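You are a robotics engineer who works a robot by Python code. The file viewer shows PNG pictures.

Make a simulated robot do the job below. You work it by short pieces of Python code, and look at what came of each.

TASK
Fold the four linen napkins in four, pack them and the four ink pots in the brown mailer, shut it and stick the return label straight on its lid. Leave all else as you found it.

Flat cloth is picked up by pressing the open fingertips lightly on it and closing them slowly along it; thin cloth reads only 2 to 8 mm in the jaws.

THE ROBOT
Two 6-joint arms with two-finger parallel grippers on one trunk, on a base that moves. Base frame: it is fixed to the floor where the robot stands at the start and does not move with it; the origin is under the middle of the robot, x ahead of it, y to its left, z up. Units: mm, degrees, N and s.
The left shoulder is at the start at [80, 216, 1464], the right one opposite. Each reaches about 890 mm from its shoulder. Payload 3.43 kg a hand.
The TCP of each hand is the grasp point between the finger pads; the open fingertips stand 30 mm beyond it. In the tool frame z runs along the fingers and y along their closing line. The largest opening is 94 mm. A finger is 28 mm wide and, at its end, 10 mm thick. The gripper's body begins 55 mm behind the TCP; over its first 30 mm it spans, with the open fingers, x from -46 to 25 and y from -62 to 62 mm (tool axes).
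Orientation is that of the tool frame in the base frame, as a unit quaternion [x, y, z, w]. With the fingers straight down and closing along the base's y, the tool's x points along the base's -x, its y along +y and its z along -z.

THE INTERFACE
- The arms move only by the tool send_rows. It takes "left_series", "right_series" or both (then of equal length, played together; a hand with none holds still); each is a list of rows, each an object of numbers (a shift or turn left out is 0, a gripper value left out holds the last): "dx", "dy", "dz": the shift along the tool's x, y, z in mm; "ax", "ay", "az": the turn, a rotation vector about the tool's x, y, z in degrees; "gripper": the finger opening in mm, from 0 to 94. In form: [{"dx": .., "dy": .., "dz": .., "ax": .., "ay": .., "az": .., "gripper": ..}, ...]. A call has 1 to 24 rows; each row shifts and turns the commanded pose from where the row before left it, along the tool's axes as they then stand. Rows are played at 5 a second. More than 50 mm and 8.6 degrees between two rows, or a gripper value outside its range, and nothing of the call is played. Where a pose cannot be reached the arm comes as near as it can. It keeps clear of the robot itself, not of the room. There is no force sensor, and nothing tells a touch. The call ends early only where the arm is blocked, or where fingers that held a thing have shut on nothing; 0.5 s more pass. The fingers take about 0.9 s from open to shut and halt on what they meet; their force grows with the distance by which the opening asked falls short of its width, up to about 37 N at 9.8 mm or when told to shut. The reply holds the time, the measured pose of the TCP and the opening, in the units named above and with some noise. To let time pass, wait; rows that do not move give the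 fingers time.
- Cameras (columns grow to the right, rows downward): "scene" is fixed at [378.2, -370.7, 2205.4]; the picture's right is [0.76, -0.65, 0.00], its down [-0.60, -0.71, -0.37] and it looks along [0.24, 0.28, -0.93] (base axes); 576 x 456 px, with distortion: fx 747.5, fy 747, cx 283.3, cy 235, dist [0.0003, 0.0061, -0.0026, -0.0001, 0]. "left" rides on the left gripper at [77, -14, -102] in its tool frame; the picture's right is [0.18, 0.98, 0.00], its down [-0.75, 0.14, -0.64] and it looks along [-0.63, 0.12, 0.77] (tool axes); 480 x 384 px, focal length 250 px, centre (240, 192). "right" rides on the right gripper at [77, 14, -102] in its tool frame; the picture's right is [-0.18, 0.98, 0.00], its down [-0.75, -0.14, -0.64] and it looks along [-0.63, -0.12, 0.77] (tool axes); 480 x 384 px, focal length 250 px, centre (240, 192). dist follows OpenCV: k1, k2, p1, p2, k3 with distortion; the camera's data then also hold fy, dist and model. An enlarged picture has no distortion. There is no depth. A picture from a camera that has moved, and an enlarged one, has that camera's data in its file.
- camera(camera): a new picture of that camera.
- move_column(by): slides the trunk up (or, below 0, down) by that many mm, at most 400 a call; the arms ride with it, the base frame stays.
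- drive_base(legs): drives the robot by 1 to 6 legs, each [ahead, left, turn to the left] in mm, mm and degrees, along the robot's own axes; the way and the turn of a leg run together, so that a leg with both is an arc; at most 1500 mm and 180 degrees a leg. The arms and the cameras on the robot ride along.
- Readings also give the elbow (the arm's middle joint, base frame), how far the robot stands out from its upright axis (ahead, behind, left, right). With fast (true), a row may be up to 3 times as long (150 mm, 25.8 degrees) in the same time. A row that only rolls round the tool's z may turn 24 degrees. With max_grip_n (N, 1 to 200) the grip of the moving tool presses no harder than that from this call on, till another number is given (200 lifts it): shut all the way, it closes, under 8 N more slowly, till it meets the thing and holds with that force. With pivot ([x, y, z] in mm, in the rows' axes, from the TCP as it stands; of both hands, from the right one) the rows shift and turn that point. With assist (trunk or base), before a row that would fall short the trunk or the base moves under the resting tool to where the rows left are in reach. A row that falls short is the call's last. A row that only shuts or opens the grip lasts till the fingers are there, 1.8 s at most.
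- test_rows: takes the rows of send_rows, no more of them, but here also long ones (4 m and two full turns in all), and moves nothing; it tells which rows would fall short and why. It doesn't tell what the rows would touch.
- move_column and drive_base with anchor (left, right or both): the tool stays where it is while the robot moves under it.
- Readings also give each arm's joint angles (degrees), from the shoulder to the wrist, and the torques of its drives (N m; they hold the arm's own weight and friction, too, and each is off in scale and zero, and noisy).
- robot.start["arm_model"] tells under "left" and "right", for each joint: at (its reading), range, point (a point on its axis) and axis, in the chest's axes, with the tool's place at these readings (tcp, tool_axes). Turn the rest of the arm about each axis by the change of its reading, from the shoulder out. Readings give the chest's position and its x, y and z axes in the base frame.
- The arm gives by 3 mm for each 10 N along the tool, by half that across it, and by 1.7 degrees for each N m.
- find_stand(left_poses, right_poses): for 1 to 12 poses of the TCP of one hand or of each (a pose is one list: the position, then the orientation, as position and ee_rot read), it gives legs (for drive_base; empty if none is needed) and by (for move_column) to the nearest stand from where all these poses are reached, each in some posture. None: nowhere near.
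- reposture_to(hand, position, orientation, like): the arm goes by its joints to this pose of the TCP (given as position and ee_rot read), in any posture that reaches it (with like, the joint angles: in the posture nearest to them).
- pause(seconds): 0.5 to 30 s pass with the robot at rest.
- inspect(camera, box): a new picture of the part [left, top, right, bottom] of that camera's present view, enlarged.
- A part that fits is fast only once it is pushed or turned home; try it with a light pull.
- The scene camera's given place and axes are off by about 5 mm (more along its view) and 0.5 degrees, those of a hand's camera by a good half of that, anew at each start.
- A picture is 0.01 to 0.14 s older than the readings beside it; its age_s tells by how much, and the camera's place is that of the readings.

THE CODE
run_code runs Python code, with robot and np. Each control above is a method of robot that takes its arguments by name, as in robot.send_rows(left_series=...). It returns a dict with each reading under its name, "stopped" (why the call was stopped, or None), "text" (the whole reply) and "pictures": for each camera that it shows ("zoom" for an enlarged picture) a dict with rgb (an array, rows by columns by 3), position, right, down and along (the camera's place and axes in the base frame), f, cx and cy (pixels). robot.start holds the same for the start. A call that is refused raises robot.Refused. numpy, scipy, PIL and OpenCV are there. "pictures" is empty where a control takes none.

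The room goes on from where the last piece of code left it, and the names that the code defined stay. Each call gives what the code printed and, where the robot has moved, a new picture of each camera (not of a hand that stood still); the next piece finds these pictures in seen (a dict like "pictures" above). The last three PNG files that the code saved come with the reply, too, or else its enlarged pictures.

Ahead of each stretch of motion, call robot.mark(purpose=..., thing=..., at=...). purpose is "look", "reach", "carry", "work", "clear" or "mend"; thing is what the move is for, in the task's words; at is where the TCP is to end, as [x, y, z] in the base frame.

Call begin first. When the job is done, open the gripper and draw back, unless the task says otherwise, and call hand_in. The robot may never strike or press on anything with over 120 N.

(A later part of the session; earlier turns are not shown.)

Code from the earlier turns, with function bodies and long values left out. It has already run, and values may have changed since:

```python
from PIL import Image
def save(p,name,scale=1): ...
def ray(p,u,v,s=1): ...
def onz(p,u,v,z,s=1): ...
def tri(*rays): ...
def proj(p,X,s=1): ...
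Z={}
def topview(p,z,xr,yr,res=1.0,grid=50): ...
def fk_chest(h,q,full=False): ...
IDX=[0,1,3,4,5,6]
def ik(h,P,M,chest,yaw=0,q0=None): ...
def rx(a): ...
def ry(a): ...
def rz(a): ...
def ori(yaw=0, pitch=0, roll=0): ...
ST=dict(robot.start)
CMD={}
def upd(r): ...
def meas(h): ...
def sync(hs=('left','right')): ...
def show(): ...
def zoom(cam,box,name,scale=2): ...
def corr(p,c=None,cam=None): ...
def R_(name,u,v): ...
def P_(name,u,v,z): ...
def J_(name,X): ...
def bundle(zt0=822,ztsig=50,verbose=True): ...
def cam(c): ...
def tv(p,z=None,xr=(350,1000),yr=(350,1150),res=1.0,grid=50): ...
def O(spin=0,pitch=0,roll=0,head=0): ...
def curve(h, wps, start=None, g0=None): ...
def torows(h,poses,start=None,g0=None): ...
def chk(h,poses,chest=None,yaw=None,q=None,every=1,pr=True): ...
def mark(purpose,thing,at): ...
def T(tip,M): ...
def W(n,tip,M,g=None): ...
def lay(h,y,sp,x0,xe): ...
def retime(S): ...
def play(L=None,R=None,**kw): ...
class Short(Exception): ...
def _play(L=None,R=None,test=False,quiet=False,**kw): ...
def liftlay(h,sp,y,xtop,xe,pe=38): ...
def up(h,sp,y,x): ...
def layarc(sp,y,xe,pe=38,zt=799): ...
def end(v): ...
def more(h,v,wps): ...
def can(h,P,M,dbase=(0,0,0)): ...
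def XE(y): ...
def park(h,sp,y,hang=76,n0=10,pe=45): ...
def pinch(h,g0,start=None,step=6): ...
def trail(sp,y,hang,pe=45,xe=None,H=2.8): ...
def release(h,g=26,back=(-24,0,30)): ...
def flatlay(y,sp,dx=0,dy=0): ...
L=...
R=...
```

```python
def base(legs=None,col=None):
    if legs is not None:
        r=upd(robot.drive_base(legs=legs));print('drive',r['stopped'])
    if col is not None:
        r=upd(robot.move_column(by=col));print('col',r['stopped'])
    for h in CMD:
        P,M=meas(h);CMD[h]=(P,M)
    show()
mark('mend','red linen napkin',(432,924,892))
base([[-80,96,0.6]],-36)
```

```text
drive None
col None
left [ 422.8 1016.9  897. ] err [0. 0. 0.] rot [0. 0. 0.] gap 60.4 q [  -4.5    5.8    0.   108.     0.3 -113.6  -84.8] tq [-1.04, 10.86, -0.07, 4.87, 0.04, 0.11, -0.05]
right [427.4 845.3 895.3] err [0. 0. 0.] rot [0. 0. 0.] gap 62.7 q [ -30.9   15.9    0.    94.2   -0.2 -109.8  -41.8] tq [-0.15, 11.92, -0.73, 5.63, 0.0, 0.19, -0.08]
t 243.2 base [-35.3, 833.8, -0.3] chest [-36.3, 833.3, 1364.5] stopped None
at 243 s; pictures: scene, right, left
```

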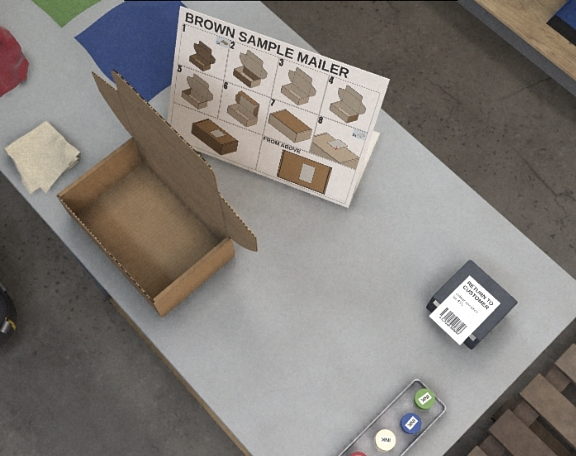

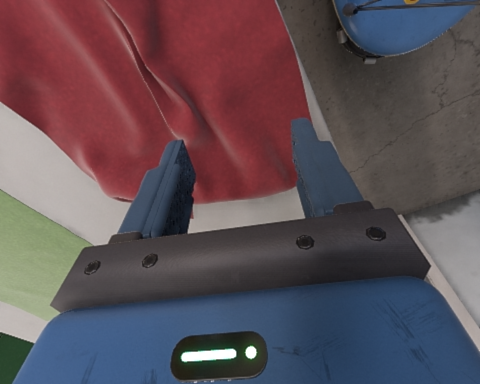

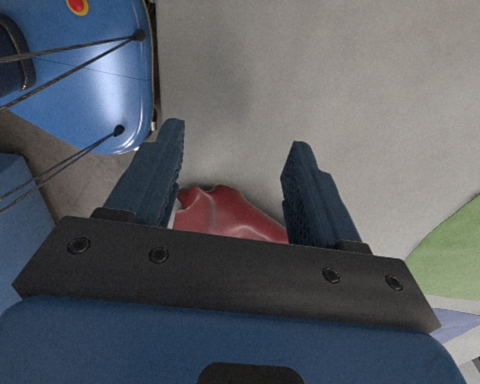

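```python
for h,sp,y in(('right',90,755),('right',-90,755),('left',-90,905),('left',90,905)):
    for p in(60,70,80,90):
        M=O(sp,p,head=2.8)
        for dx in(-3,-45):
            P=T((XE(y)+dx,y,802),M);q,e=ik(h,P,M,ST['chest position'],-0.3,ST[h+'_joint angles'])
            print(h,sp,p,dx,q[IDX],round(e,1),can(h,P,M)[:90])
zoom('left',[150,160,310,250],'L5')
```

```text
right 90 60 -3 [-45.4 -25.5 103.5 -58.6 -43.1 -15.4] 0.0 ok
right 90 60 -45 [-56.6 -29.5 105.7 -62.4 -51.7  -6.1] 0.0 ok
right 90 70 -3 [-49.4 -25.1  96.1 -80.6 -43.5   6.9] 0.0 ok
right 90 70 -45 [-62.1 -28.5  98.  -79.4 -55.   11.6] 0.0 ok
right 90 80 -3 [-52.1 -23.   86.7 -99.9 -49.   26.2] 0.0 ok
right 90 80 -45 [-65.9 -26.   88.4 -93.6 -61.3  26.1] 0.0 right hand would fall short: row 6 (row 6: the arm would meet the robot's body; short by 1
right 90 90 -3 [ -53.1  -19.2   75.2 -115.1  -57.8   41.3] 0.0 ok
right 90 90 -45 [ -67.2  -22.    76.9 -105.6  -69.1   38. ] 0.0 right hand would fall short: row 6 (row 6: the arm would meet the robot's body; short by 2
right -90 60 -3 [-45.4 -25.5 103.5 -58.6 -43.1 164.5] 0.0 ok
right -90 60 -45 [-55.8 -29.5 106.3 -61.2 -51.2 172. ] 2.9 ok
right -90 70 -3 [-49.5 -25.1  96.1  99.4  43.6   6.9] 0.0 right hand would fall short: row 6 (row 6: joint 6 at its end (1 is at the shoulder); shor
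right -90 70 -45 [-62.2 -28.5  97.9 100.6  55.1  11.6] 0.0 right hand would fall short: row 6 (row 6: joint 6 at its end (1 is at the shoulder); shor
right -90 80 -3 [-52.2 -23.   86.7  80.1  49.1  26.3] 0.0 right hand would fall short: row 5, 6 (row 5: the arm can't take that pose from this postu
right -90 80 -45 [-66.  -26.   88.4  86.5  61.4  26.1] 0.0 right hand would fall short: row 5, 6 (row 5: the arm can't take that pose from this postu
right -90 90 -3 [-53.2 -19.2  75.2  64.9  57.9  41.3] 0.0 right hand would fall short: row 5, 6 (row 5: joint 4 at its end (1 is at the shoulder); s
right -90 90 -45 [-67.3 -22.   76.9  74.5  69.1  38. ] 0.0 right hand would fall short: row 5, 6 (row 5: joint 4 at its end (1 is at the shoulder); s
left -90 60 -3 [-52.3 -23.5 102.3 -61.  -54.5  -7.8] 0.0 ok
left -90 60 -45 [-63.5 -26.9 104.3 -62.5 -63.6  -0.3] 0.0 left hand would fall short: row 6 (row 6: the arm would meet the robot's body; short by 3.
left -90 70 -3 [-56.7 -22.8  94.7 -77.6 -56.3   8.9] 0.0 ok
left -90 70 -45 [-69.  -25.5  96.3 -75.7 -67.4  13.1] 0.0 left hand would fall short: row 6 (row 6: the arm would meet the robot's body; short by 15
left -90 80 -3 [-59.6 -20.5  85.1 -92.4 -61.2  23.5] 0.0 ok
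left -90 80 -45 [-72.6 -22.8  86.6 -87.1 -72.8  24.5] 0.0 left hand would fall short: row 6 (row 6: the arm would meet the robot's body; short by 24
left -90 90 -3 [ -60.7  -16.6   73.4 -105.1  -68.3   36.1] 0.0 ok
left -90 90 -45 [-73.8 -18.8  74.9 -97.4 -79.2  34.6] 0.0 left hand would fall short: row 6 (row 6: the arm would meet the robot's body; short by 32
left 90 60 -3 [ -56.1  -23.4   96.8  -71.8  -55.3 -172. ] 26.9 left hand would fall short: row 2, 3, 4, 5, 6 (row 2: the arm would meet the other arm; sh
left 90 60 -45 [ -66.5  -26.8  101.3  -67.2  -64.9 -172. ] 15.8 left hand would fall short: row 6 (row 6: the arm would meet the robot's body; short by 13
left 90 70 -3 [ -56.7  -22.8   94.7  -77.6  -56.2 -171.1] 0.0 left hand would fall short: row 2, 3, 4, 5, 6 (row 2: the arm would meet the other arm; sh
left 90 70 -45 [ -69.   -25.5   96.3  -75.7  -67.4 -166.8] 0.0 left hand would fall short: row 5, 6 (row 5: the arm would meet the robot's body; short by
left 90 80 -3 [ -59.6  -20.5   85.1  -92.4  -61.2 -156.4] 0.0 left hand would fall short: row 2, 3, 4, 5, 6 (row 2: the arm would meet the other arm; sh
left 90 80 -45 [ -72.6  -22.8   86.6  -87.1  -72.8 -155.5] 0.0 left hand would fall short: row 2, 3, 4, 5, 6 (row 2: the arm would meet the other arm; sh
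left 90 90 -3 [ -60.6  -16.6   73.4 -105.1  -68.3 -143.9] 0.0 left hand would fall short: row 2, 3, 4, 5, 6 (row 2: the arm would meet the other arm; sh
left 90 90 -45 [ -73.8  -18.8   74.9  -97.4  -79.2 -145.4] 0.0 left hand would fall short: row 2, 3, 4, 5, 6 (row 2: the arm would meet the other arm; sh
at 243 s; pictures: scene, L5.png
```

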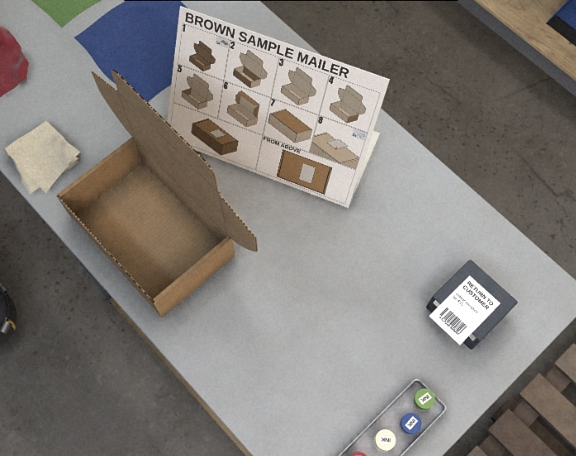

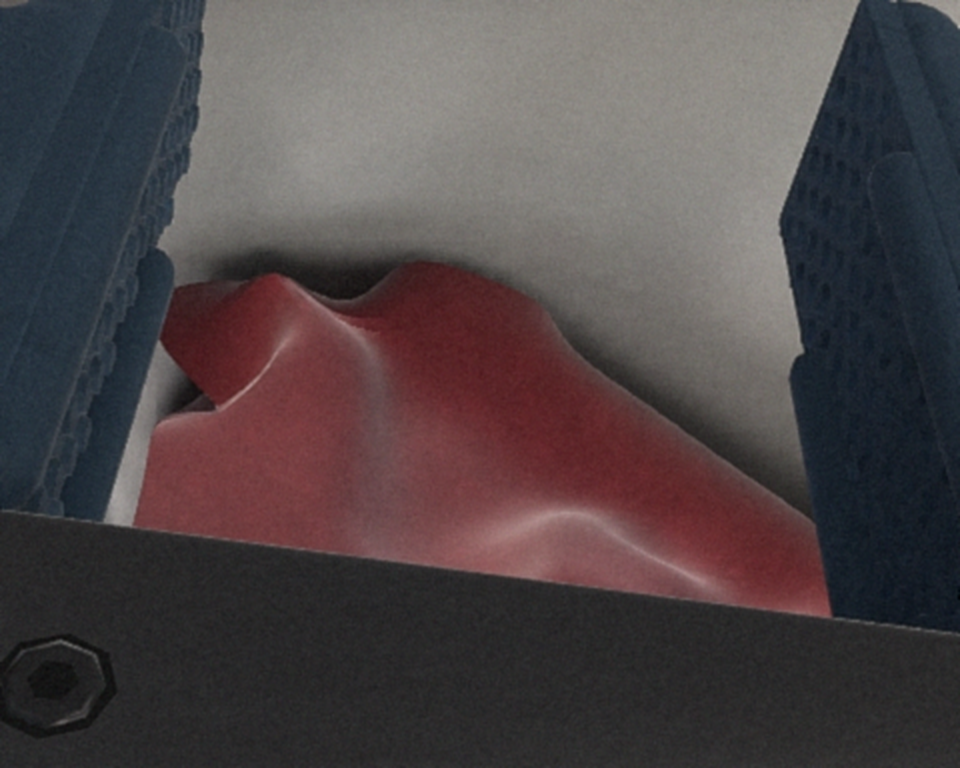

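```python
H=2.8
L=curve('left',[(6,(415,905,865),O(-90,0,head=H),0),(2,(414,900,838),None,None),(2,(414,900,828.3),None,None),(6,(379,900,828.3),None,None)])
R=curve('right',[(6,(419,765,865),O(90,0,head=H),0),(2,(419,765,838),None,None),(2,(419,765,828.3),None,None),(6,(386,765,828.3),None,None)])
play(L,R,test=True)
mark('mend','red linen napkin',(383,832,831))
play(L,R)
```

```text
left ik err max 0.0 at 2 min [ -23.7    1.7   94.2   -0.  -113.3  -80. ] max [  -8.8    7.4  107.5    0.3 -101.   -63.2] end [ -23.7    1.7  100.3   -0.  -102.   -63.2]
right ik err max 0.0 at 2 min [ -28.6    2.9   92.9   -0.2 -110.5  -71.4] max [ -21.7   14.    99.8    0.  -100.7  -47.6] end [ -23.6    2.9   98.8    0.  -101.8  -69.5]
16 rows: every row is in reach
left [380.  899.5 831. ] err [ 1.  -0.5  2.7] rot [-0.1 -0.1  0.2] gap 0.0 q [ -23.8    1.9    0.   100.5    0.  -102.3  -63.5] tq [-1.0, 7.94, -0.37, 3.75, 0.41, -0.35, -0.09]
right [387.3 764.6 831.1] err [ 1.3 -0.4  2.8] rot [ 0.2 -0.1  0. ] gap 0.0 q [ -23.2    3.     0.    99.3    0.1 -102.1  -69.7] tq [-0.85, 4.96, -0.77, 3.7, 0.24, -0.24, -0.02]
t 246.9 base [-35.4, 833.9, -0.3] chest [-37.2, 833.3, 1364.5] stopped None
at 247 s; pictures: scene, right, left
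```

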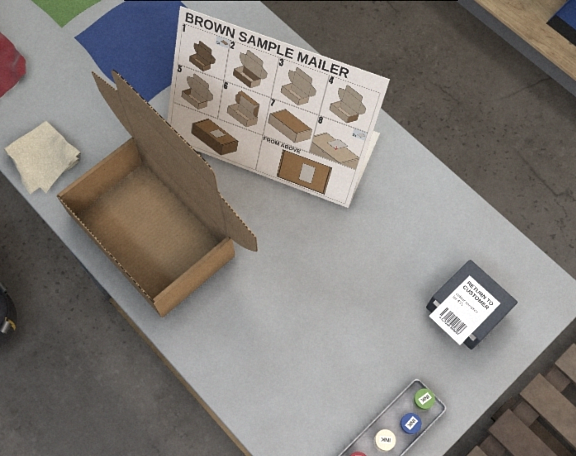

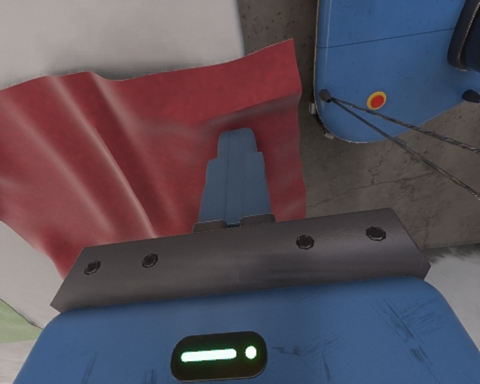

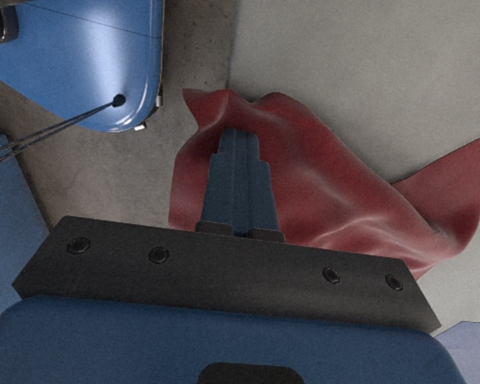

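```python
pl,pr=cam('left'),cam('right')
print(onz(corr(pr),239,5,799.5),onz(corr(pr),244,52,799.5),onz(corr(pl),238,5,799.5),onz(corr(pl),230,85,799.5),XE(700),XE(970))
def FG(sp,p=80,toe=12): return O(sp,p,toe*np.sign(sp),head=H)
def to_flat(sp,y,toe=12,g=64,pre=42):
    xe=XE(y)
    return [W(2,(xe+8,y,830),O(sp,4,head=H),None),W(5,(xe-32,y,838),O(sp,42,toe*.7*np.sign(sp),head=H),g*.6),W(5,(xe-pre,y,806),FG(sp,76,toe),g),W(4,(xe-7,y,802),FG(sp,80,toe),g)]
L=curve('left',to_flat(-90,903,15));R=curve('right',to_flat(90,755,15))
play(L,R,test=True)
```

```text
[378.3 693.9 799.5] [378.4 712.1 799.5] [364.8 967.3 799.5] [368.2 935.4 799.5] 378.5 365.27
left ik err max 0.0 at 12 min [ -57.7  -33.4   88.5 -113.6 -104.3  -63.1] max [-24.    0.9 122.5  -0.9 -36.8  37.6] end [ -46.   -26.7   88.5 -113.6  -36.8   37.6]
right ik err max 0.0 at 7 min [ -41.6  -34.7   88.9 -143.3 -104.   -70.7] max [-23.1   1.9 122.5  -0.7 -20.8  60.5] end [ -32.   -27.6   88.9 -143.3  -22.9   60.5]
16 rows: every row is in reach
at 247 s; pictures: scene
```

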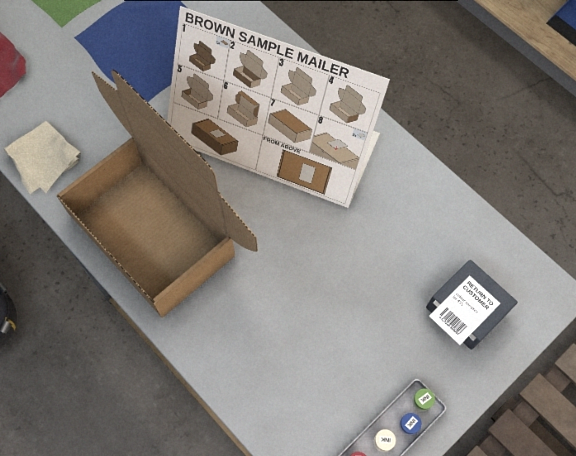

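```python
L=curve('left',to_flat(-90,903,15));R=curve('right',to_flat(90,755,9))
mark('reach','red linen napkin',(335,829,807))
play(L,R)
zoom('right',[120,40,360,232],'R6');zoom('left',[120,40,360,232],'L5')
```

```text
left [333.1 909.8 806.2] err [ 0.4  0.4 -0.8] rot [ 0.2 -0.   0.3] gap 64.3 q [ -46.1  -26.8    0.    88.5 -113.4  -36.7   37.1] tq [-1.34, 0.31, -0.2, 5.79, -0.39, -0.86, -0.06]
right [340.3 748.1 806.7] err [ 0.4 -0.8 -0.4] rot [-0.3 -0.1  0.2] gap 63.9 q [ -41.9  -26.8    0.    88.9 -116.6  -33.    38.2] tq [-0.63, -1.04, -0.7, 6.09, -0.47, -0.65, -0.13]
t 250.7 base [-35.3, 833.8, -0.3] chest [-35.8, 833.3, 1364.5] stopped None
at 251 s; pictures: scene, right, left, R6.png, L5.png
```

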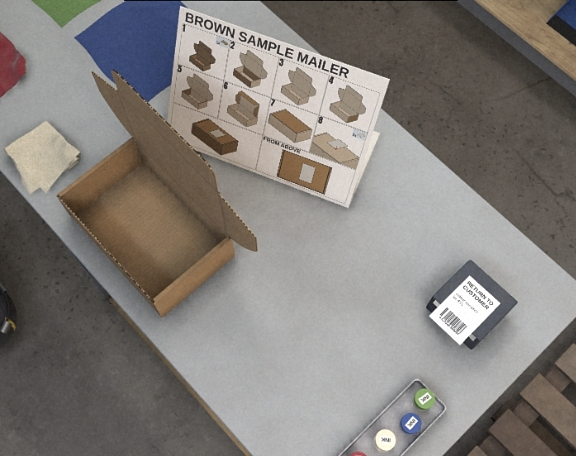

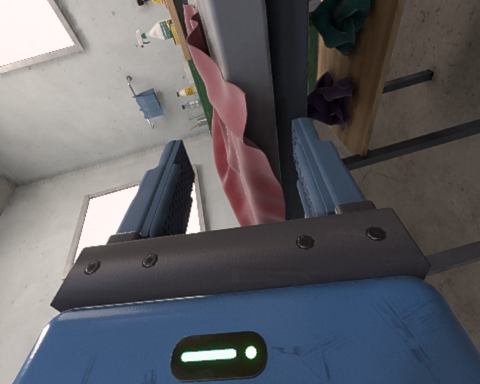

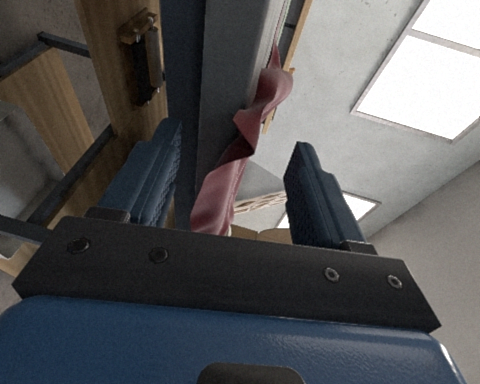

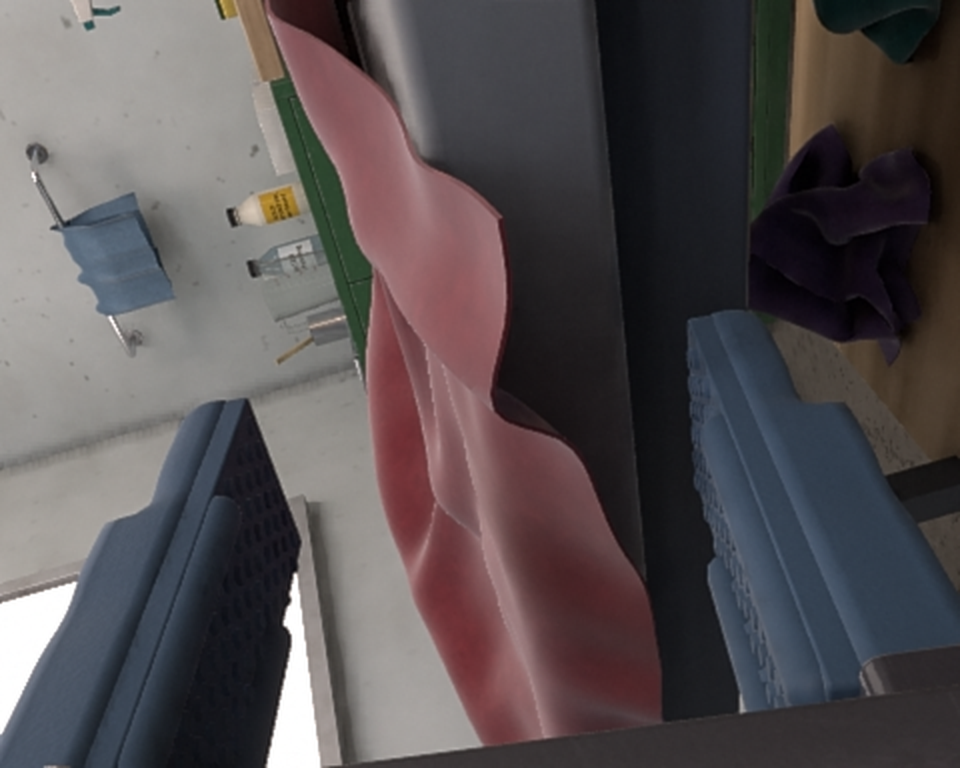

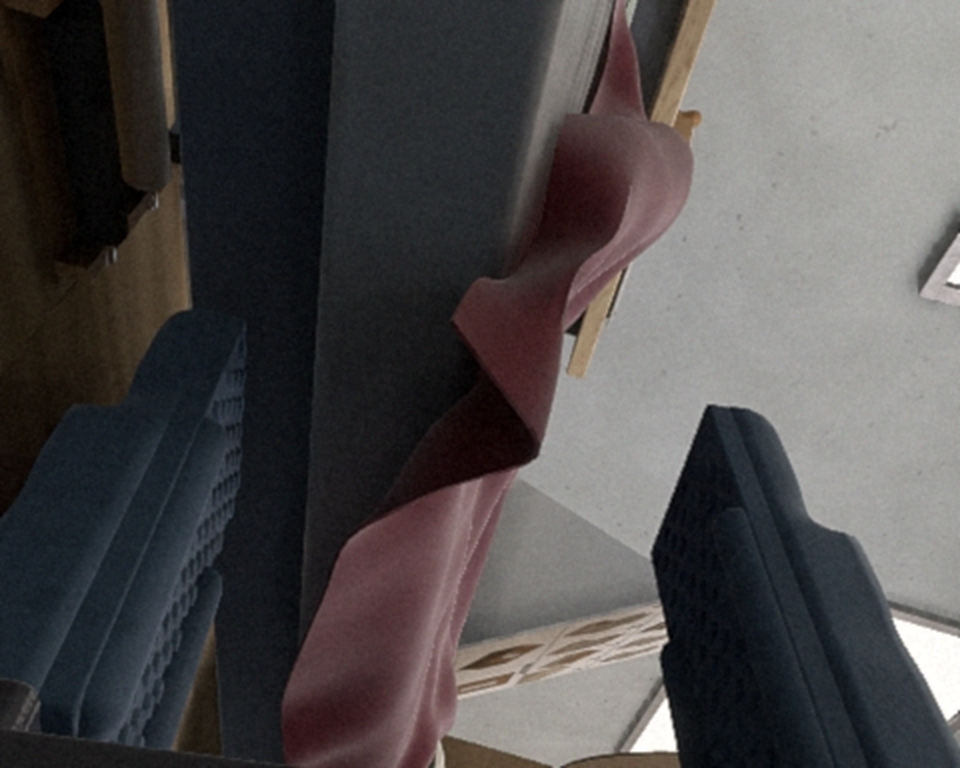

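```python
def shut(h,g=0,n=5):
    P,M=CMD[h];return [(P+np.array([0,0,0.3*((i+1)%2)]),M,float(g)) for i in range(n)]
mark('mend','red linen napkin',(400,829,1070))
play(shut('left'),shut('right'))
L=curve('left',[W(5,(400,903,880),O(-90,58,-12,head=H)),W(4,(430,905,940),O(-90,42,-10,head=H))]);R=curve('right',[W(5,(407,755,880),O(90,58,9,head=H)),W(4,(437,755,940),O(90,42,9,head=H))])
play(L,R)
r=upd(robot.move_column(by=115))
for h in CMD: CMD[h]=(CMD[h][0]+[0,0,115],CMD[h][1])
show()
```

```text
left [332.4 909.2 806.7] err [-0.3 -0.2 -0.6] rot [-0.2 -0.1  0.3] gap 1.7 q [ -46.5  -26.7    0.    88.3 -113.7  -37.3   37.7] tq [-1.02, 0.32, -0.22, 4.62, -0.41, -0.58, -0.07]
right [340.  748.3 807.2] err [ 0.1 -0.6 -0.2] rot [-0.1 -0.2 -0.2] gap 1.9 q [ -42.   -26.8    0.    88.8 -116.8  -33.3   38.2] tq [-0.14, -0.42, -0.75, 5.7, -0.57, -0.6, -0.1]
t 252.6 base [-35.4, 833.8, -0.3] chest [-36.1, 833.3, 1364.5] stopped None
left [409.8 908.9 961.5] err [-0.2 -0.3 -0.5] rot [-0.3  0.  -0.1] gap 1.7 q [-25.7 -13.3   0.  129.6  -9.9 -74.3 -66.1] tq [-1.17, 5.6, 0.19, 6.2, -0.14, 0.81, 0.03]
right [417.3 749.  961.8] err [-0.1 -0.3 -0.2] rot [-0.1 -0.  -0.1] gap 1.9 q [-21.3 -12.5   0.  129.2  -3.6 -74.2 -75.5] tq [-0.66, 4.0, -0.74, 6.22, -0.17, 0.97, -0.04]
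t 255.1 base [-35.3, 833.8, -0.3] chest [-36.6, 833.3, 1364.5] stopped None
left [ 409.7  909.2 1075.6] err [-0.3 -0.  -1.4] rot [-0.2  0.1 -0. ] gap 1.7 q [-25.8 -13.3   0.  129.6 -10.  -74.3 -66. ] tq [-0.76, 5.9, 0.21, 6.56, -0.07, 0.64, 0.01]
right [ 417.6  749.4 1076.3] err [ 0.2  0.1 -0.7] rot [-0.1 -0.  -0.1] gap 1.9 q [-21.4 -12.5   0.  129.2  -3.7 -74.2 -75.4] tq [-0.14, 4.89, -0.71, 6.87, -0.06, 0.8, -0.11]
t 257.2 base [-35.4, 833.8, -0.3] chest [-36.0, 833.3, 1478.9] stopped None
at 258 s; pictures: scene, right, left
```

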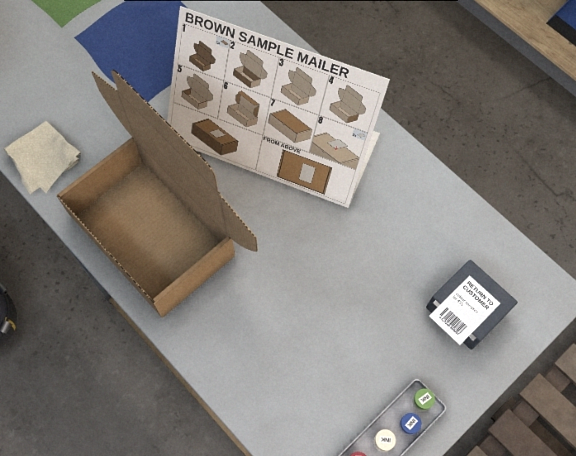

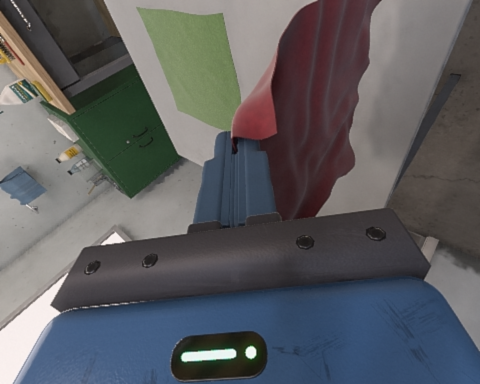

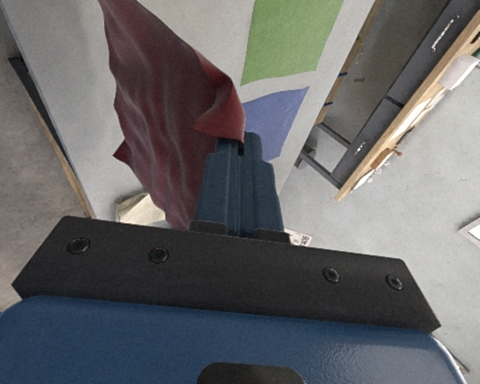

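```python
def sweep(sp,y,toe):
    xe=XE(y);t=toe*np.sign(sp)
    return [W(4,(xe-22,y,1045),O(sp,28,t,head=H)),W(5,(xe-30,y,880),O(sp,25,t*.7,head=H)),W(4,(xe+30,y+1,850),O(sp,20,t*.5,head=H)),W(8,(xe+180,y+3,868),O(sp,14,t*.4,head=H))]
L=curve('left',sweep(-90,906,10));R=curve('right',sweep(90,753,9))
play(L,R,test=True)
mark('mend','red linen napkin',(545,832,897))
play(L,R)
Image.fromarray(tv(cam('right'),801,xr=(330,630),yr=(670,1020),res=0.4,grid=25)).save('b.png');Image.fromarray(tv(cam('left'),801,xr=(330,630),yr=(670,1020),res=0.4,grid=25)).save('a.png')
```

```text
left ik err max 0.0 at 10 min [-31.3 -21.1  69.4  -9.3 -90.9 -71.8] max [-15.5  18.1 137.6  -0.7 -65.9 -55.4] end [-15.5  18.1  69.4  -0.7 -73.  -71.8]
right ik err max 0.0 at 10 min [-27.3 -20.4  66.7  -4.6 -91.1 -78.5] max [-15.1  19.9 137.    0.7 -65.2 -66.2] end [-15.1  19.9  66.7   0.7 -72.2 -78.5]
21 rows: every row is in reach
left [542.1 910.9 895.9] err [ 1.   0.2 -1.1] rot [-0.1 -0.  -0.1] gap 1.7 q [-15.6  18.    0.   69.5  -0.7 -72.7 -71.8] tq [-0.98, 14.24, -0.65, 5.85, -0.38, 0.11, 0.04]
right [549.5 753.4 896. ] err [ 0.7 -0.4 -1.1] rot [-0.  -0.1 -0. ] gap 1.9 q [-14.9  19.6   0.   67.2   0.8 -72.3 -78.7] tq [1.05, 13.24, -0.79, 6.21, -0.39, 0.36, -0.12]
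t 263.3 base [-35.3, 833.8, -0.3] chest [-34.2, 833.2, 1478.9] stopped None
at 263 s; pictures: scene, right, left, b.png, a.png
```

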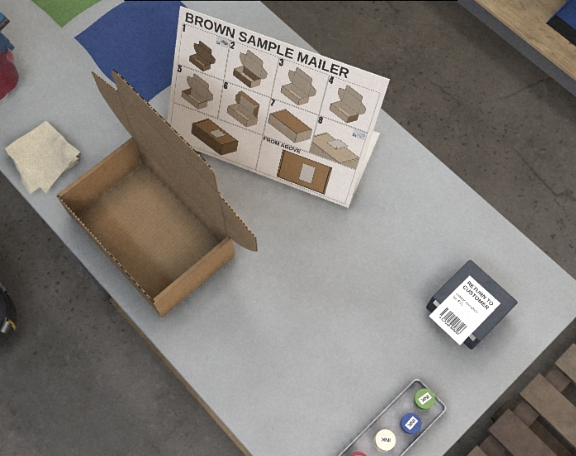

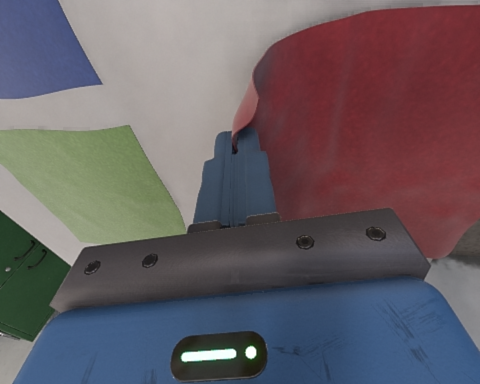

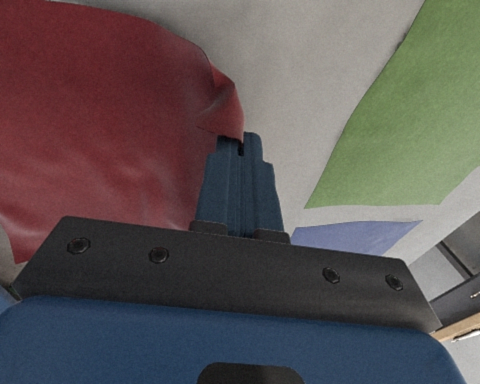

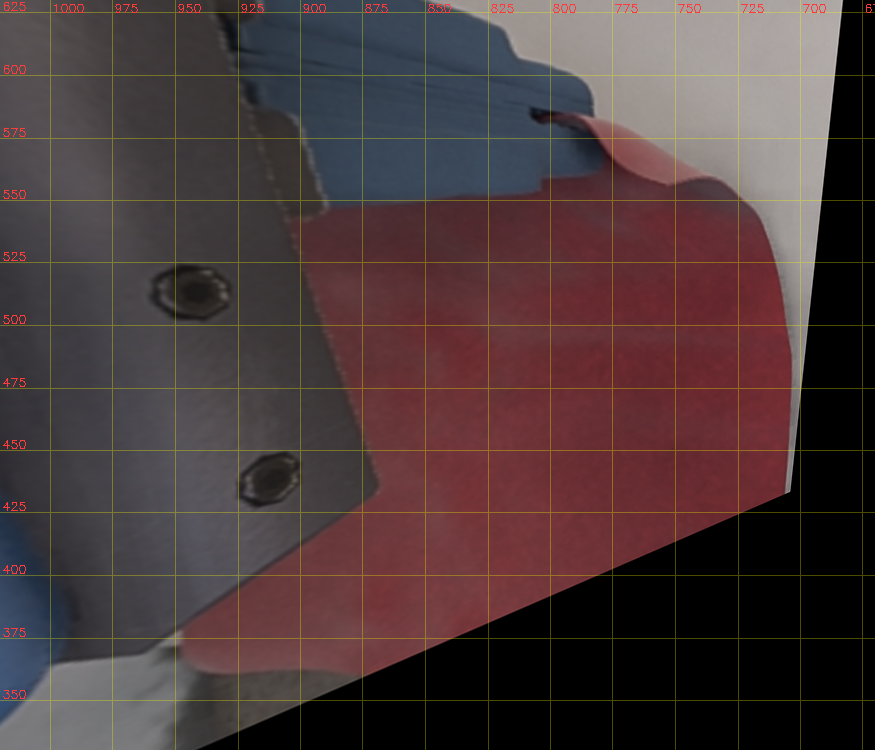

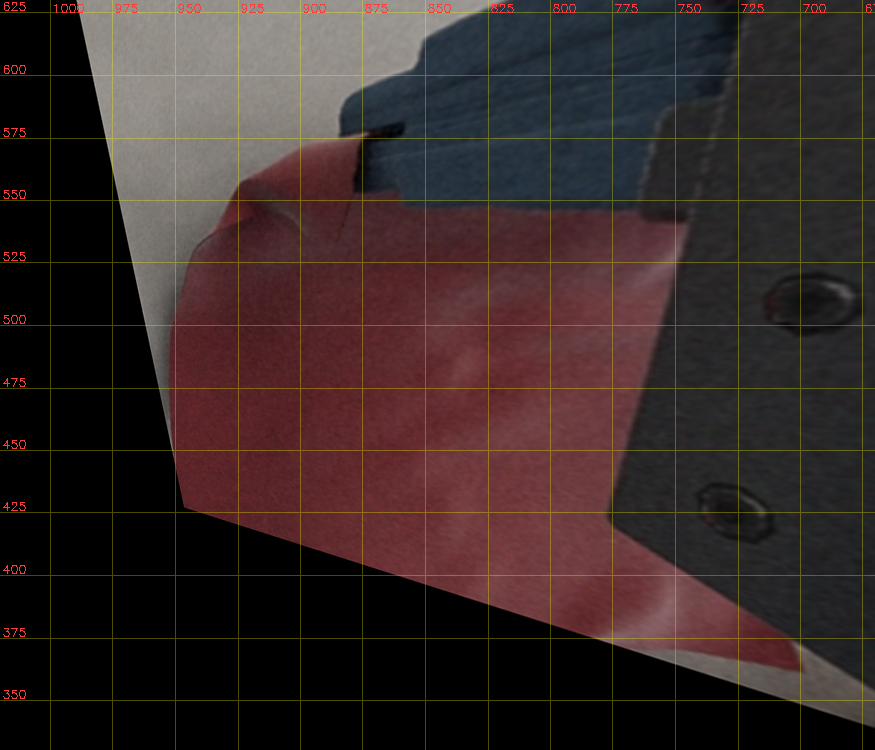

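```python
def zback(sp,y,xl):
    s=np.sign(sp)
    return [W(3,(xl+192,y+3,868),O(sp,14,4*s,head=H)),W(4,(xl+132,y+2,896),O(sp,24,3*s,head=H)),W(4,(xl+78,y+1,880),O(sp,40,3*s,head=H)),W(4,(xl+32,y,838),O(sp,54,3*s,head=H))]
L=curve('left',zback(-90,906,378));R=curve('right',zback(90,753,386))
play(L,R,test=True)
mark('work','red linen napkin',(388,830,856))
play(L,R)
zoom('right',[120,20,360,212],'R6');zoom('left',[120,20,360,212],'L5')
```

```text
left ik err max 0.0 at 14 min [-38.6 -15.8  63.9 -56.4 -72.2 -72.5] max [-14.8  21.8  96.   -0.5 -36.7 -12.8] end [-38.6 -15.8  85.6 -56.4 -36.7 -12.8]
right ik err max 0.0 at 14 min [-32.  -16.6  60.8 -49.4 -71.3 -79.5] max [-14.4  23.7  95.7   1.3 -27.  -26.2] end [-32.  -16.6  86.2 -49.4 -27.  -26.2]
15 rows: every row is in reach
left [385.  906.1 854.1] err [-0.7 -0.3 -1.5] rot [ 0.  -0.2  0.3] gap 1.7 q [-38.5 -15.5   0.   85.1 -56.5 -36.3 -13.1] tq [-0.35, 4.8, -0.13, 5.99, -0.54, -0.04, -0.14]
right [393.6 750.  855.4] err [-0.3 -0.2 -0.2] rot [-0.1 -0.3 -0.3] gap 1.9 q [-31.4 -16.5   0.   86.2 -48.5 -26.5 -27.6] tq [0.81, 3.04, -0.76, 6.24, -0.44, 0.25, -0.11]
t 266.8 base [-35.4, 833.8, -0.3] chest [-36.3, 833.2, 1479.0] stopped None
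at 267 s; pictures: scene, right, left, R6.png, L5.png
```

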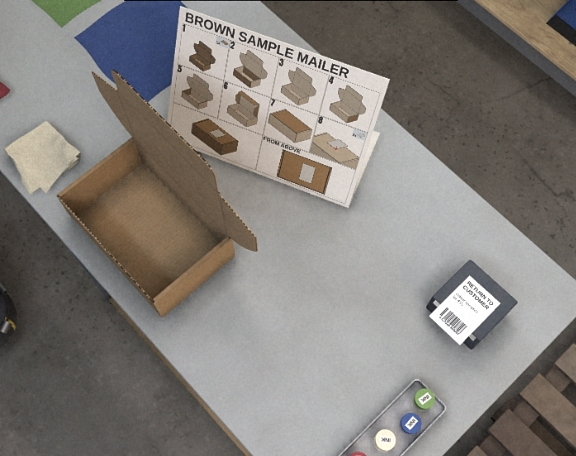

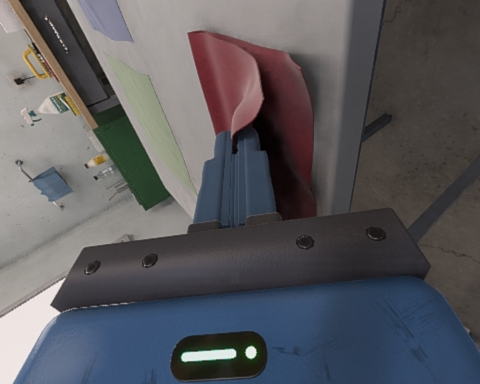

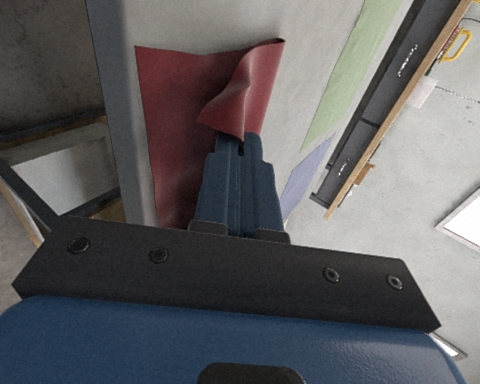

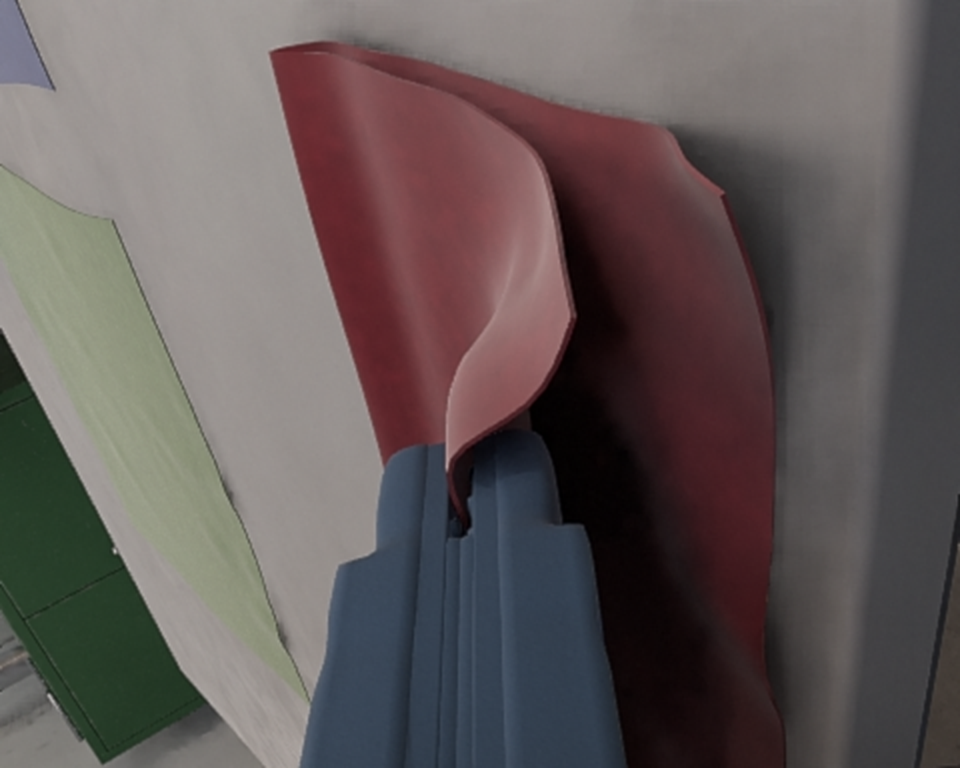

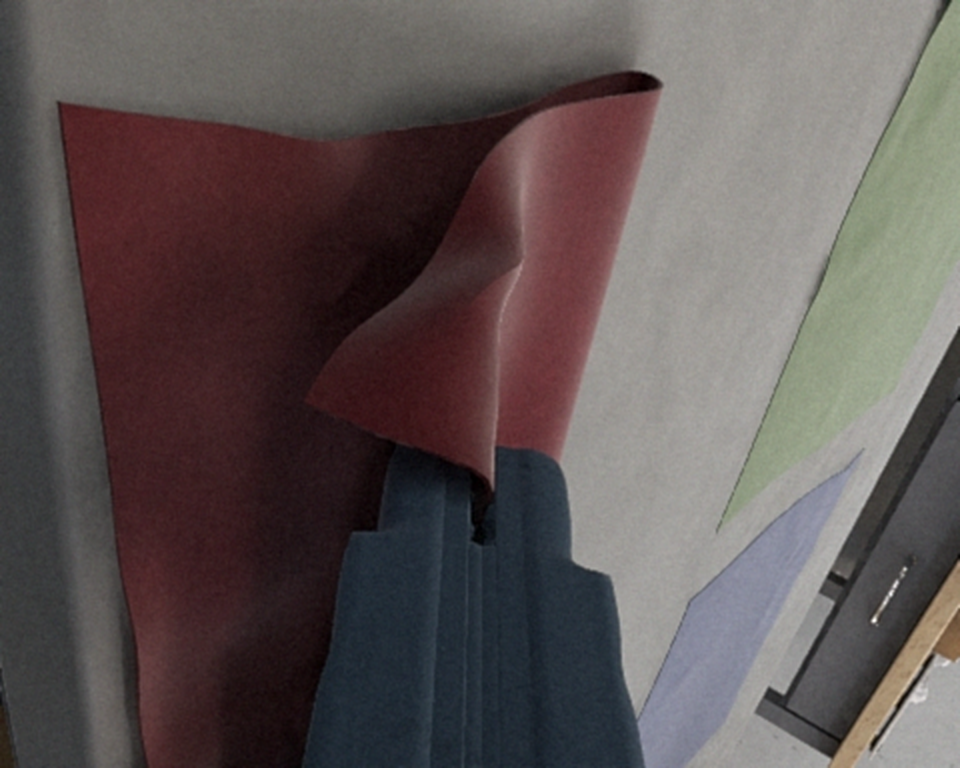

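```python
print(P_('L5',58,102,800),P_('L5',120,560,800),P_('L5',145,760,800),P_('R6',775,430,800),P_('R6',765,640,800),P_('R6',724,194,808))
print('crease',P_('L5',660,85,806),P_('R6',270,52,806))
# grip depth: hem point on the camera-side pad edge
for n,h,uv in(('L5','left',(492,503)),('R6','right',(466,530))):
    P,M=meas(h);o,d=R_(n,*uv);t=((P+M[:,0]*14-o)@M[:,0])/(d@M[:,0]);print(h,M.T@(o+d*t-P))
```

```text
[370.2 952.5 800. ] [376.8 892.8 800. ] [381.2 848.2 800. ] [394.3 745.5 800. ] [393.6 787.2 800. ] [397.6 710.4 808. ]
crease [493.4 954.4 806. ] [515.5 706.8 806. ]
left [14.   0.7 13.7]
right [14.   0.3  5.7]
at 267 s; pictures: none, as the robot has not moved
```

```python
L=curve('left',[W(5,(393,906,813),O(-103,57,-3,head=4))]);R=curve('right',[W(5,(413,753,812),O(97,57,3,head=4))])
mark('work','red linen napkin',(378,830,830))
play(L,R,quiet=True)
def rel_flat(h,g=16,back=(-34,0,14)):
    P,M=CMD[h];up=np.array([0,0,g*0.42])
    v=[(P+up*k,M,float(g)) for k in(0.4,0.8,1,1.05)]
    return more(h,v,[(4,P+up+np.array(back),M,g)])
L=rel_flat('left');R=rel_flat('right')
L=more('left',L,[(6,(372,935,905),O(-90,22,0,head=H),20)]);R=more('right',R,[(6,(385,725,905),O(90,22,0,head=H),20)])
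play(L,R,test=True)
mark('clear','red linen napkin',(378,830,905))
play(L,R)
Image.fromarray(tv(cam('right'),802,xr=(330,580),yr=(670,1000),res=0.4,grid=25)).save('b.png');Image.fromarray(tv(cam('left'),802,xr=(330,580),yr=(670,1000),res=0.4,grid=25)).save('a.png')
```

```text
left ik err max 0.0 at 7 min [-50.6 -20.4  78.2 -69.9 -73.3 -60.8] max [-24.8 -12.5 105.1 -10.6 -38.4  -8.2] end [-24.8 -12.5 105.1 -10.6 -73.3 -60.8]
right ik err max 0.0 at 7 min [-38.2 -20.9  78.2 -68.4 -72.  -70.5] max [-21.7 -11.1 103.9  -7.2 -22.  -14.2] end [-21.7 -11.1 103.9  -7.2 -72.  -70.5]
14 rows: every row is in reach
left [371.4 934.7 904.4] err [-0.6 -0.3 -0.6] rot [-0.   0.1 -0.1] gap 18.7 q [-25.2 -12.5   0.  105.  -10.8 -73.2 -60.4] tq [-0.92, 5.54, -0.49, 6.23, -0.26, 0.42, 0.02]
right [384.9 724.3 904.6] err [-0.1 -0.7 -0.4] rot [ 0.   0.  -0.2] gap 18.9 q [-21.4 -11.3   0.  104.1  -7.2 -71.9 -70.7] tq [-0.6, 5.01, -0.66, 6.17, -0.25, 0.62, -0.03]
t 271.9 base [-35.3, 833.8, -0.3] chest [-36.3, 833.2, 1479.0] stopped None
at 272 s; pictures: scene, right, left, b.png, a.png
```

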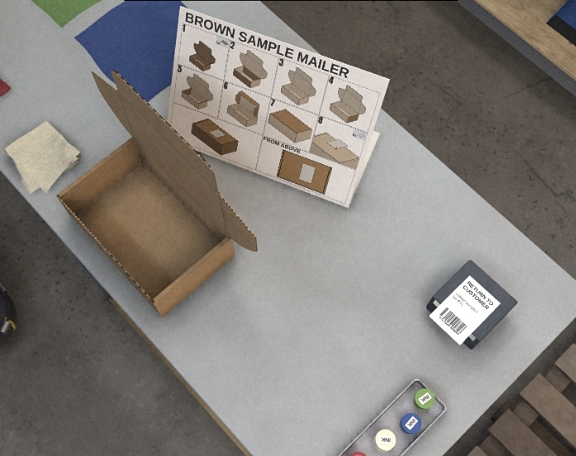

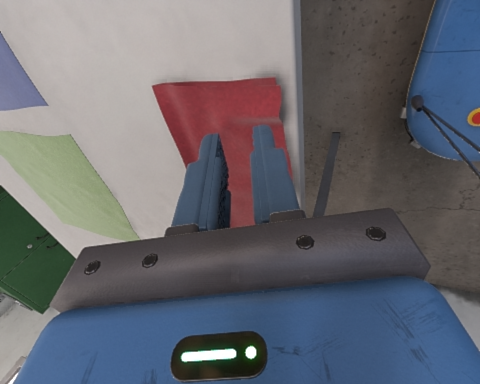

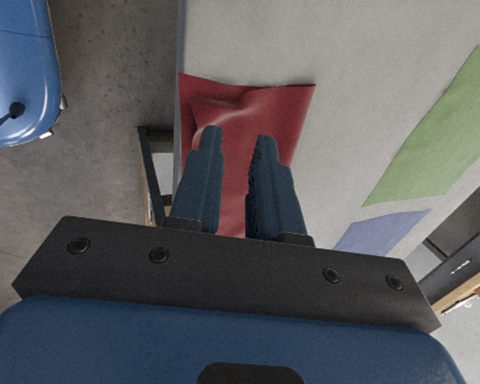

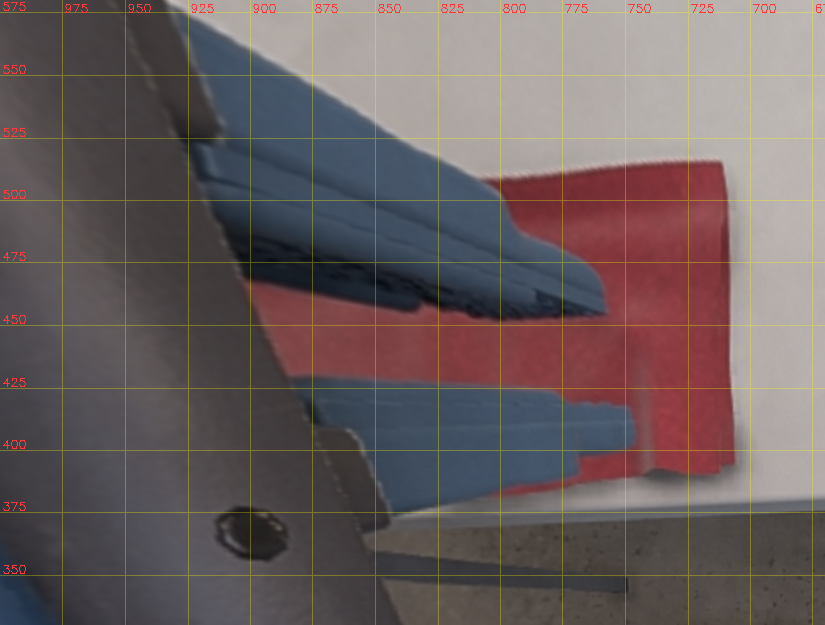

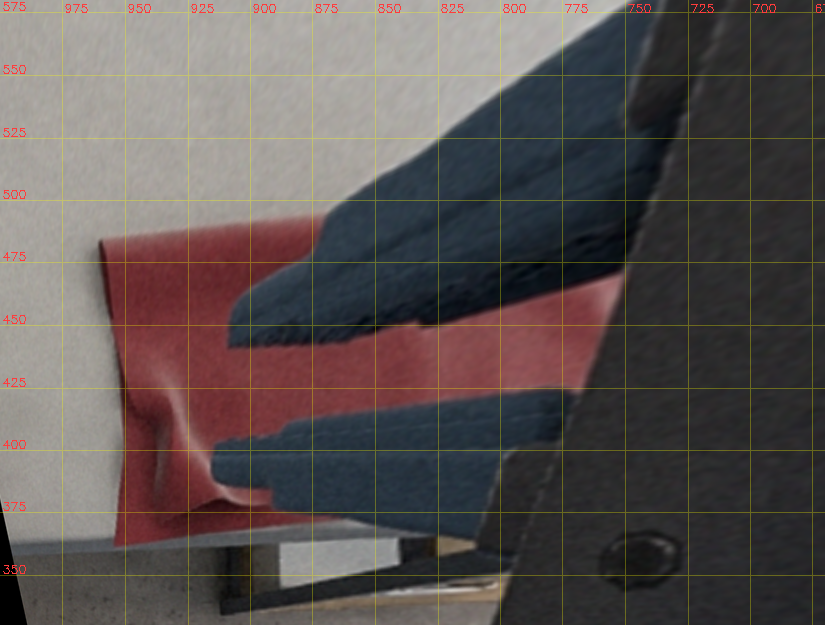

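```python
q=dict(Z['L1']);q.update(f=250.5,cx=240,cy=192,s=1);print('left end of bench',onz(corr(q),479,232,799),onz(corr(q),428,273,799))
L=curve('left',[(6,(420,875,890),O(-42,8),60),(6,(438,833,850),O(7,0),90),(2,(438,832,836),None,None),(2,(438,832,828.6),None,None)])
R=curve('right',[(8,(400,640,930),O(70,15,0),30)])
play(L,R,test=True)
mark('reach','red linen napkin',(438,832,831))
play(L,R)
L=curve('left',[(3,(465,845,828.6),O(-6),None),(5,(502,885,828.6),O(-42),None),(5,(487,922,828.6),O(-78),None),(3,(466,930,828.6),O(-87.2),None)])
mark('work','red linen napkin',L[-1][0])
play(L)
Image.fromarray(tv(cam('left'),802,xr=(320,620),yr=(820,1040),res=0.4,grid=25)).save('a.png')
```

```text
left end of bench [ 745.7 1292.2  799. ] [ 889.5 1286.9  799. ]
left ik err max 0.0 at 14 min [-28.7  -9.   57.3 -10.3 -84.6 -52.7] max [-25.7  18.5 102.4  -0.  -75.8  35.8] end [-28.5  18.5  57.3  -0.  -75.8  35.8]
right ik err max 0.0 at 1 min [-19.5 -11.  104.5  -6.4 -84.  -70. ] max [ -4.6  -8.1 107.   -1.1 -73.4 -65.8] end [ -4.6  -8.1 107.   -1.1 -84.  -65.8]
16 rows: every row is in reach
left [438.8 830.9 831.4] err [ 0.8 -1.1  2.8] rot [-0.1 -0.1 -0.1] gap 89.6 q [-28.8  18.7   0.   57.6  -0.1 -76.3  36. ] tq [-0.81, 11.61, -0.13, 3.37, 0.14, 0.0, -0.06]
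right [399.3 639.7 929.2] err [-0.7 -0.3 -0.8] rot [-0.1 -0.2  0.1] gap 28.7 q [ -4.2  -8.2   0.  107.   -0.8 -83.9 -65.9] tq [-0.09, 5.57, -0.69, 6.46, -0.01, 0.4, -0.08]
t 275.5 base [-35.4, 833.9, -0.3] chest [-36.8, 833.1, 1479.1] stopped None
left [468.  929.  831.4] err [ 2.  -1.   2.8] rot [-0.   0.2 -0.2] gap 89.6 q [-15.7  16.6   0.   60.7  -0.1 -77.3 -71.1] tq [-0.93, 10.52, -0.32, 3.76, 0.08, -0.3, -0.08]
right [399.4 639.8 929.4] err [-0.6 -0.2 -0.6] rot [-0.2 -0.1  0.1] gap 28.7 q [ -4.2  -8.2   0.  107.1  -0.8 -84.  -66. ] tq [-0.22, 5.5, -0.62, 6.49, -0.04, 0.43, -0.07]
t 279.1 base [-35.4, 833.9, -0.3] chest [-36.6, 833.2, 1479.0] stopped None
at 280 s; pictures: scene, right, left, a.png
```

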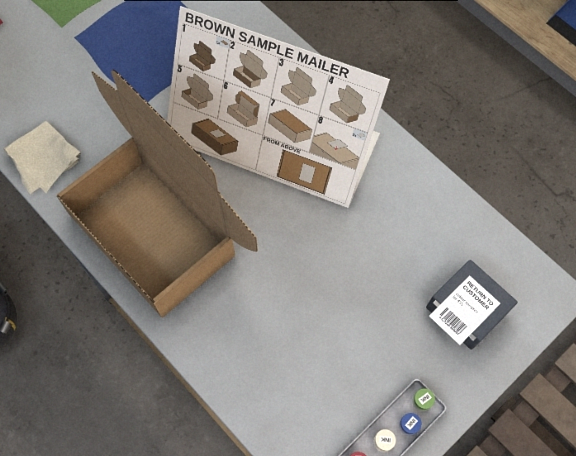

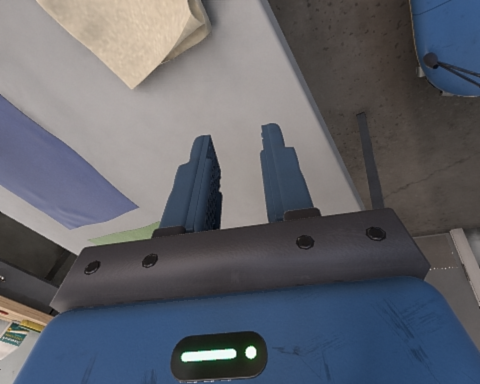

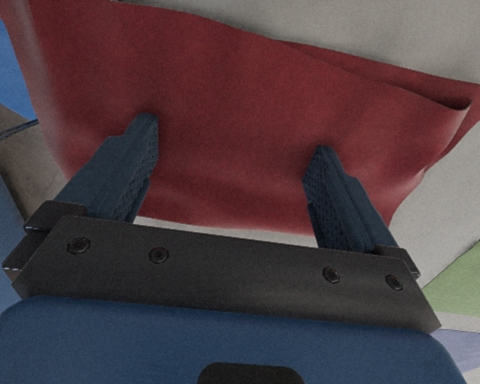

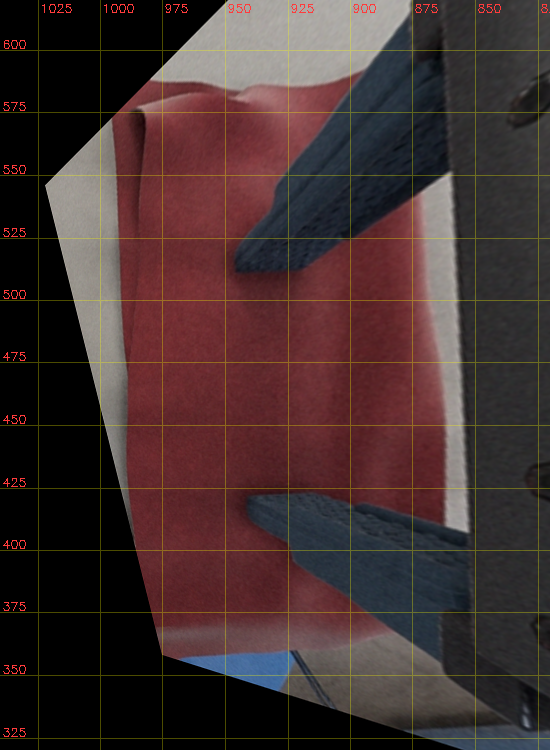

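```python
show()
```

```text
left [468.  929.  831.4] err [ 2.  -1.   2.8] rot [-0.   0.2 -0.2] gap 89.6 q [-15.7  16.6   0.   60.7  -0.1 -77.3 -71.1] tq [-0.93, 10.52, -0.32, 3.76, 0.08, -0.3, -0.08]
right [399.4 639.8 929.4] err [-0.6 -0.2 -0.6] rot [-0.2 -0.1  0.1] gap 28.7 q [ -4.2  -8.2   0.  107.1  -0.8 -84.  -66. ] tq [-0.22, 5.5, -0.62, 6.49, -0.04, 0.43, -0.07]
t 279.1 base [-35.4, 833.9, -0.3] chest [-36.6, 833.2, 1479.0] stopped None
at 280 s; pictures: none, as the robot has not moved
```

```python
p=cam('scene');save(p,'a.png',2)
save(cam('left'),'b.png',2);save(cam('right'),'c.png',2)
```

```text
at 280 s; pictures: a.png, b.png, c.png
```

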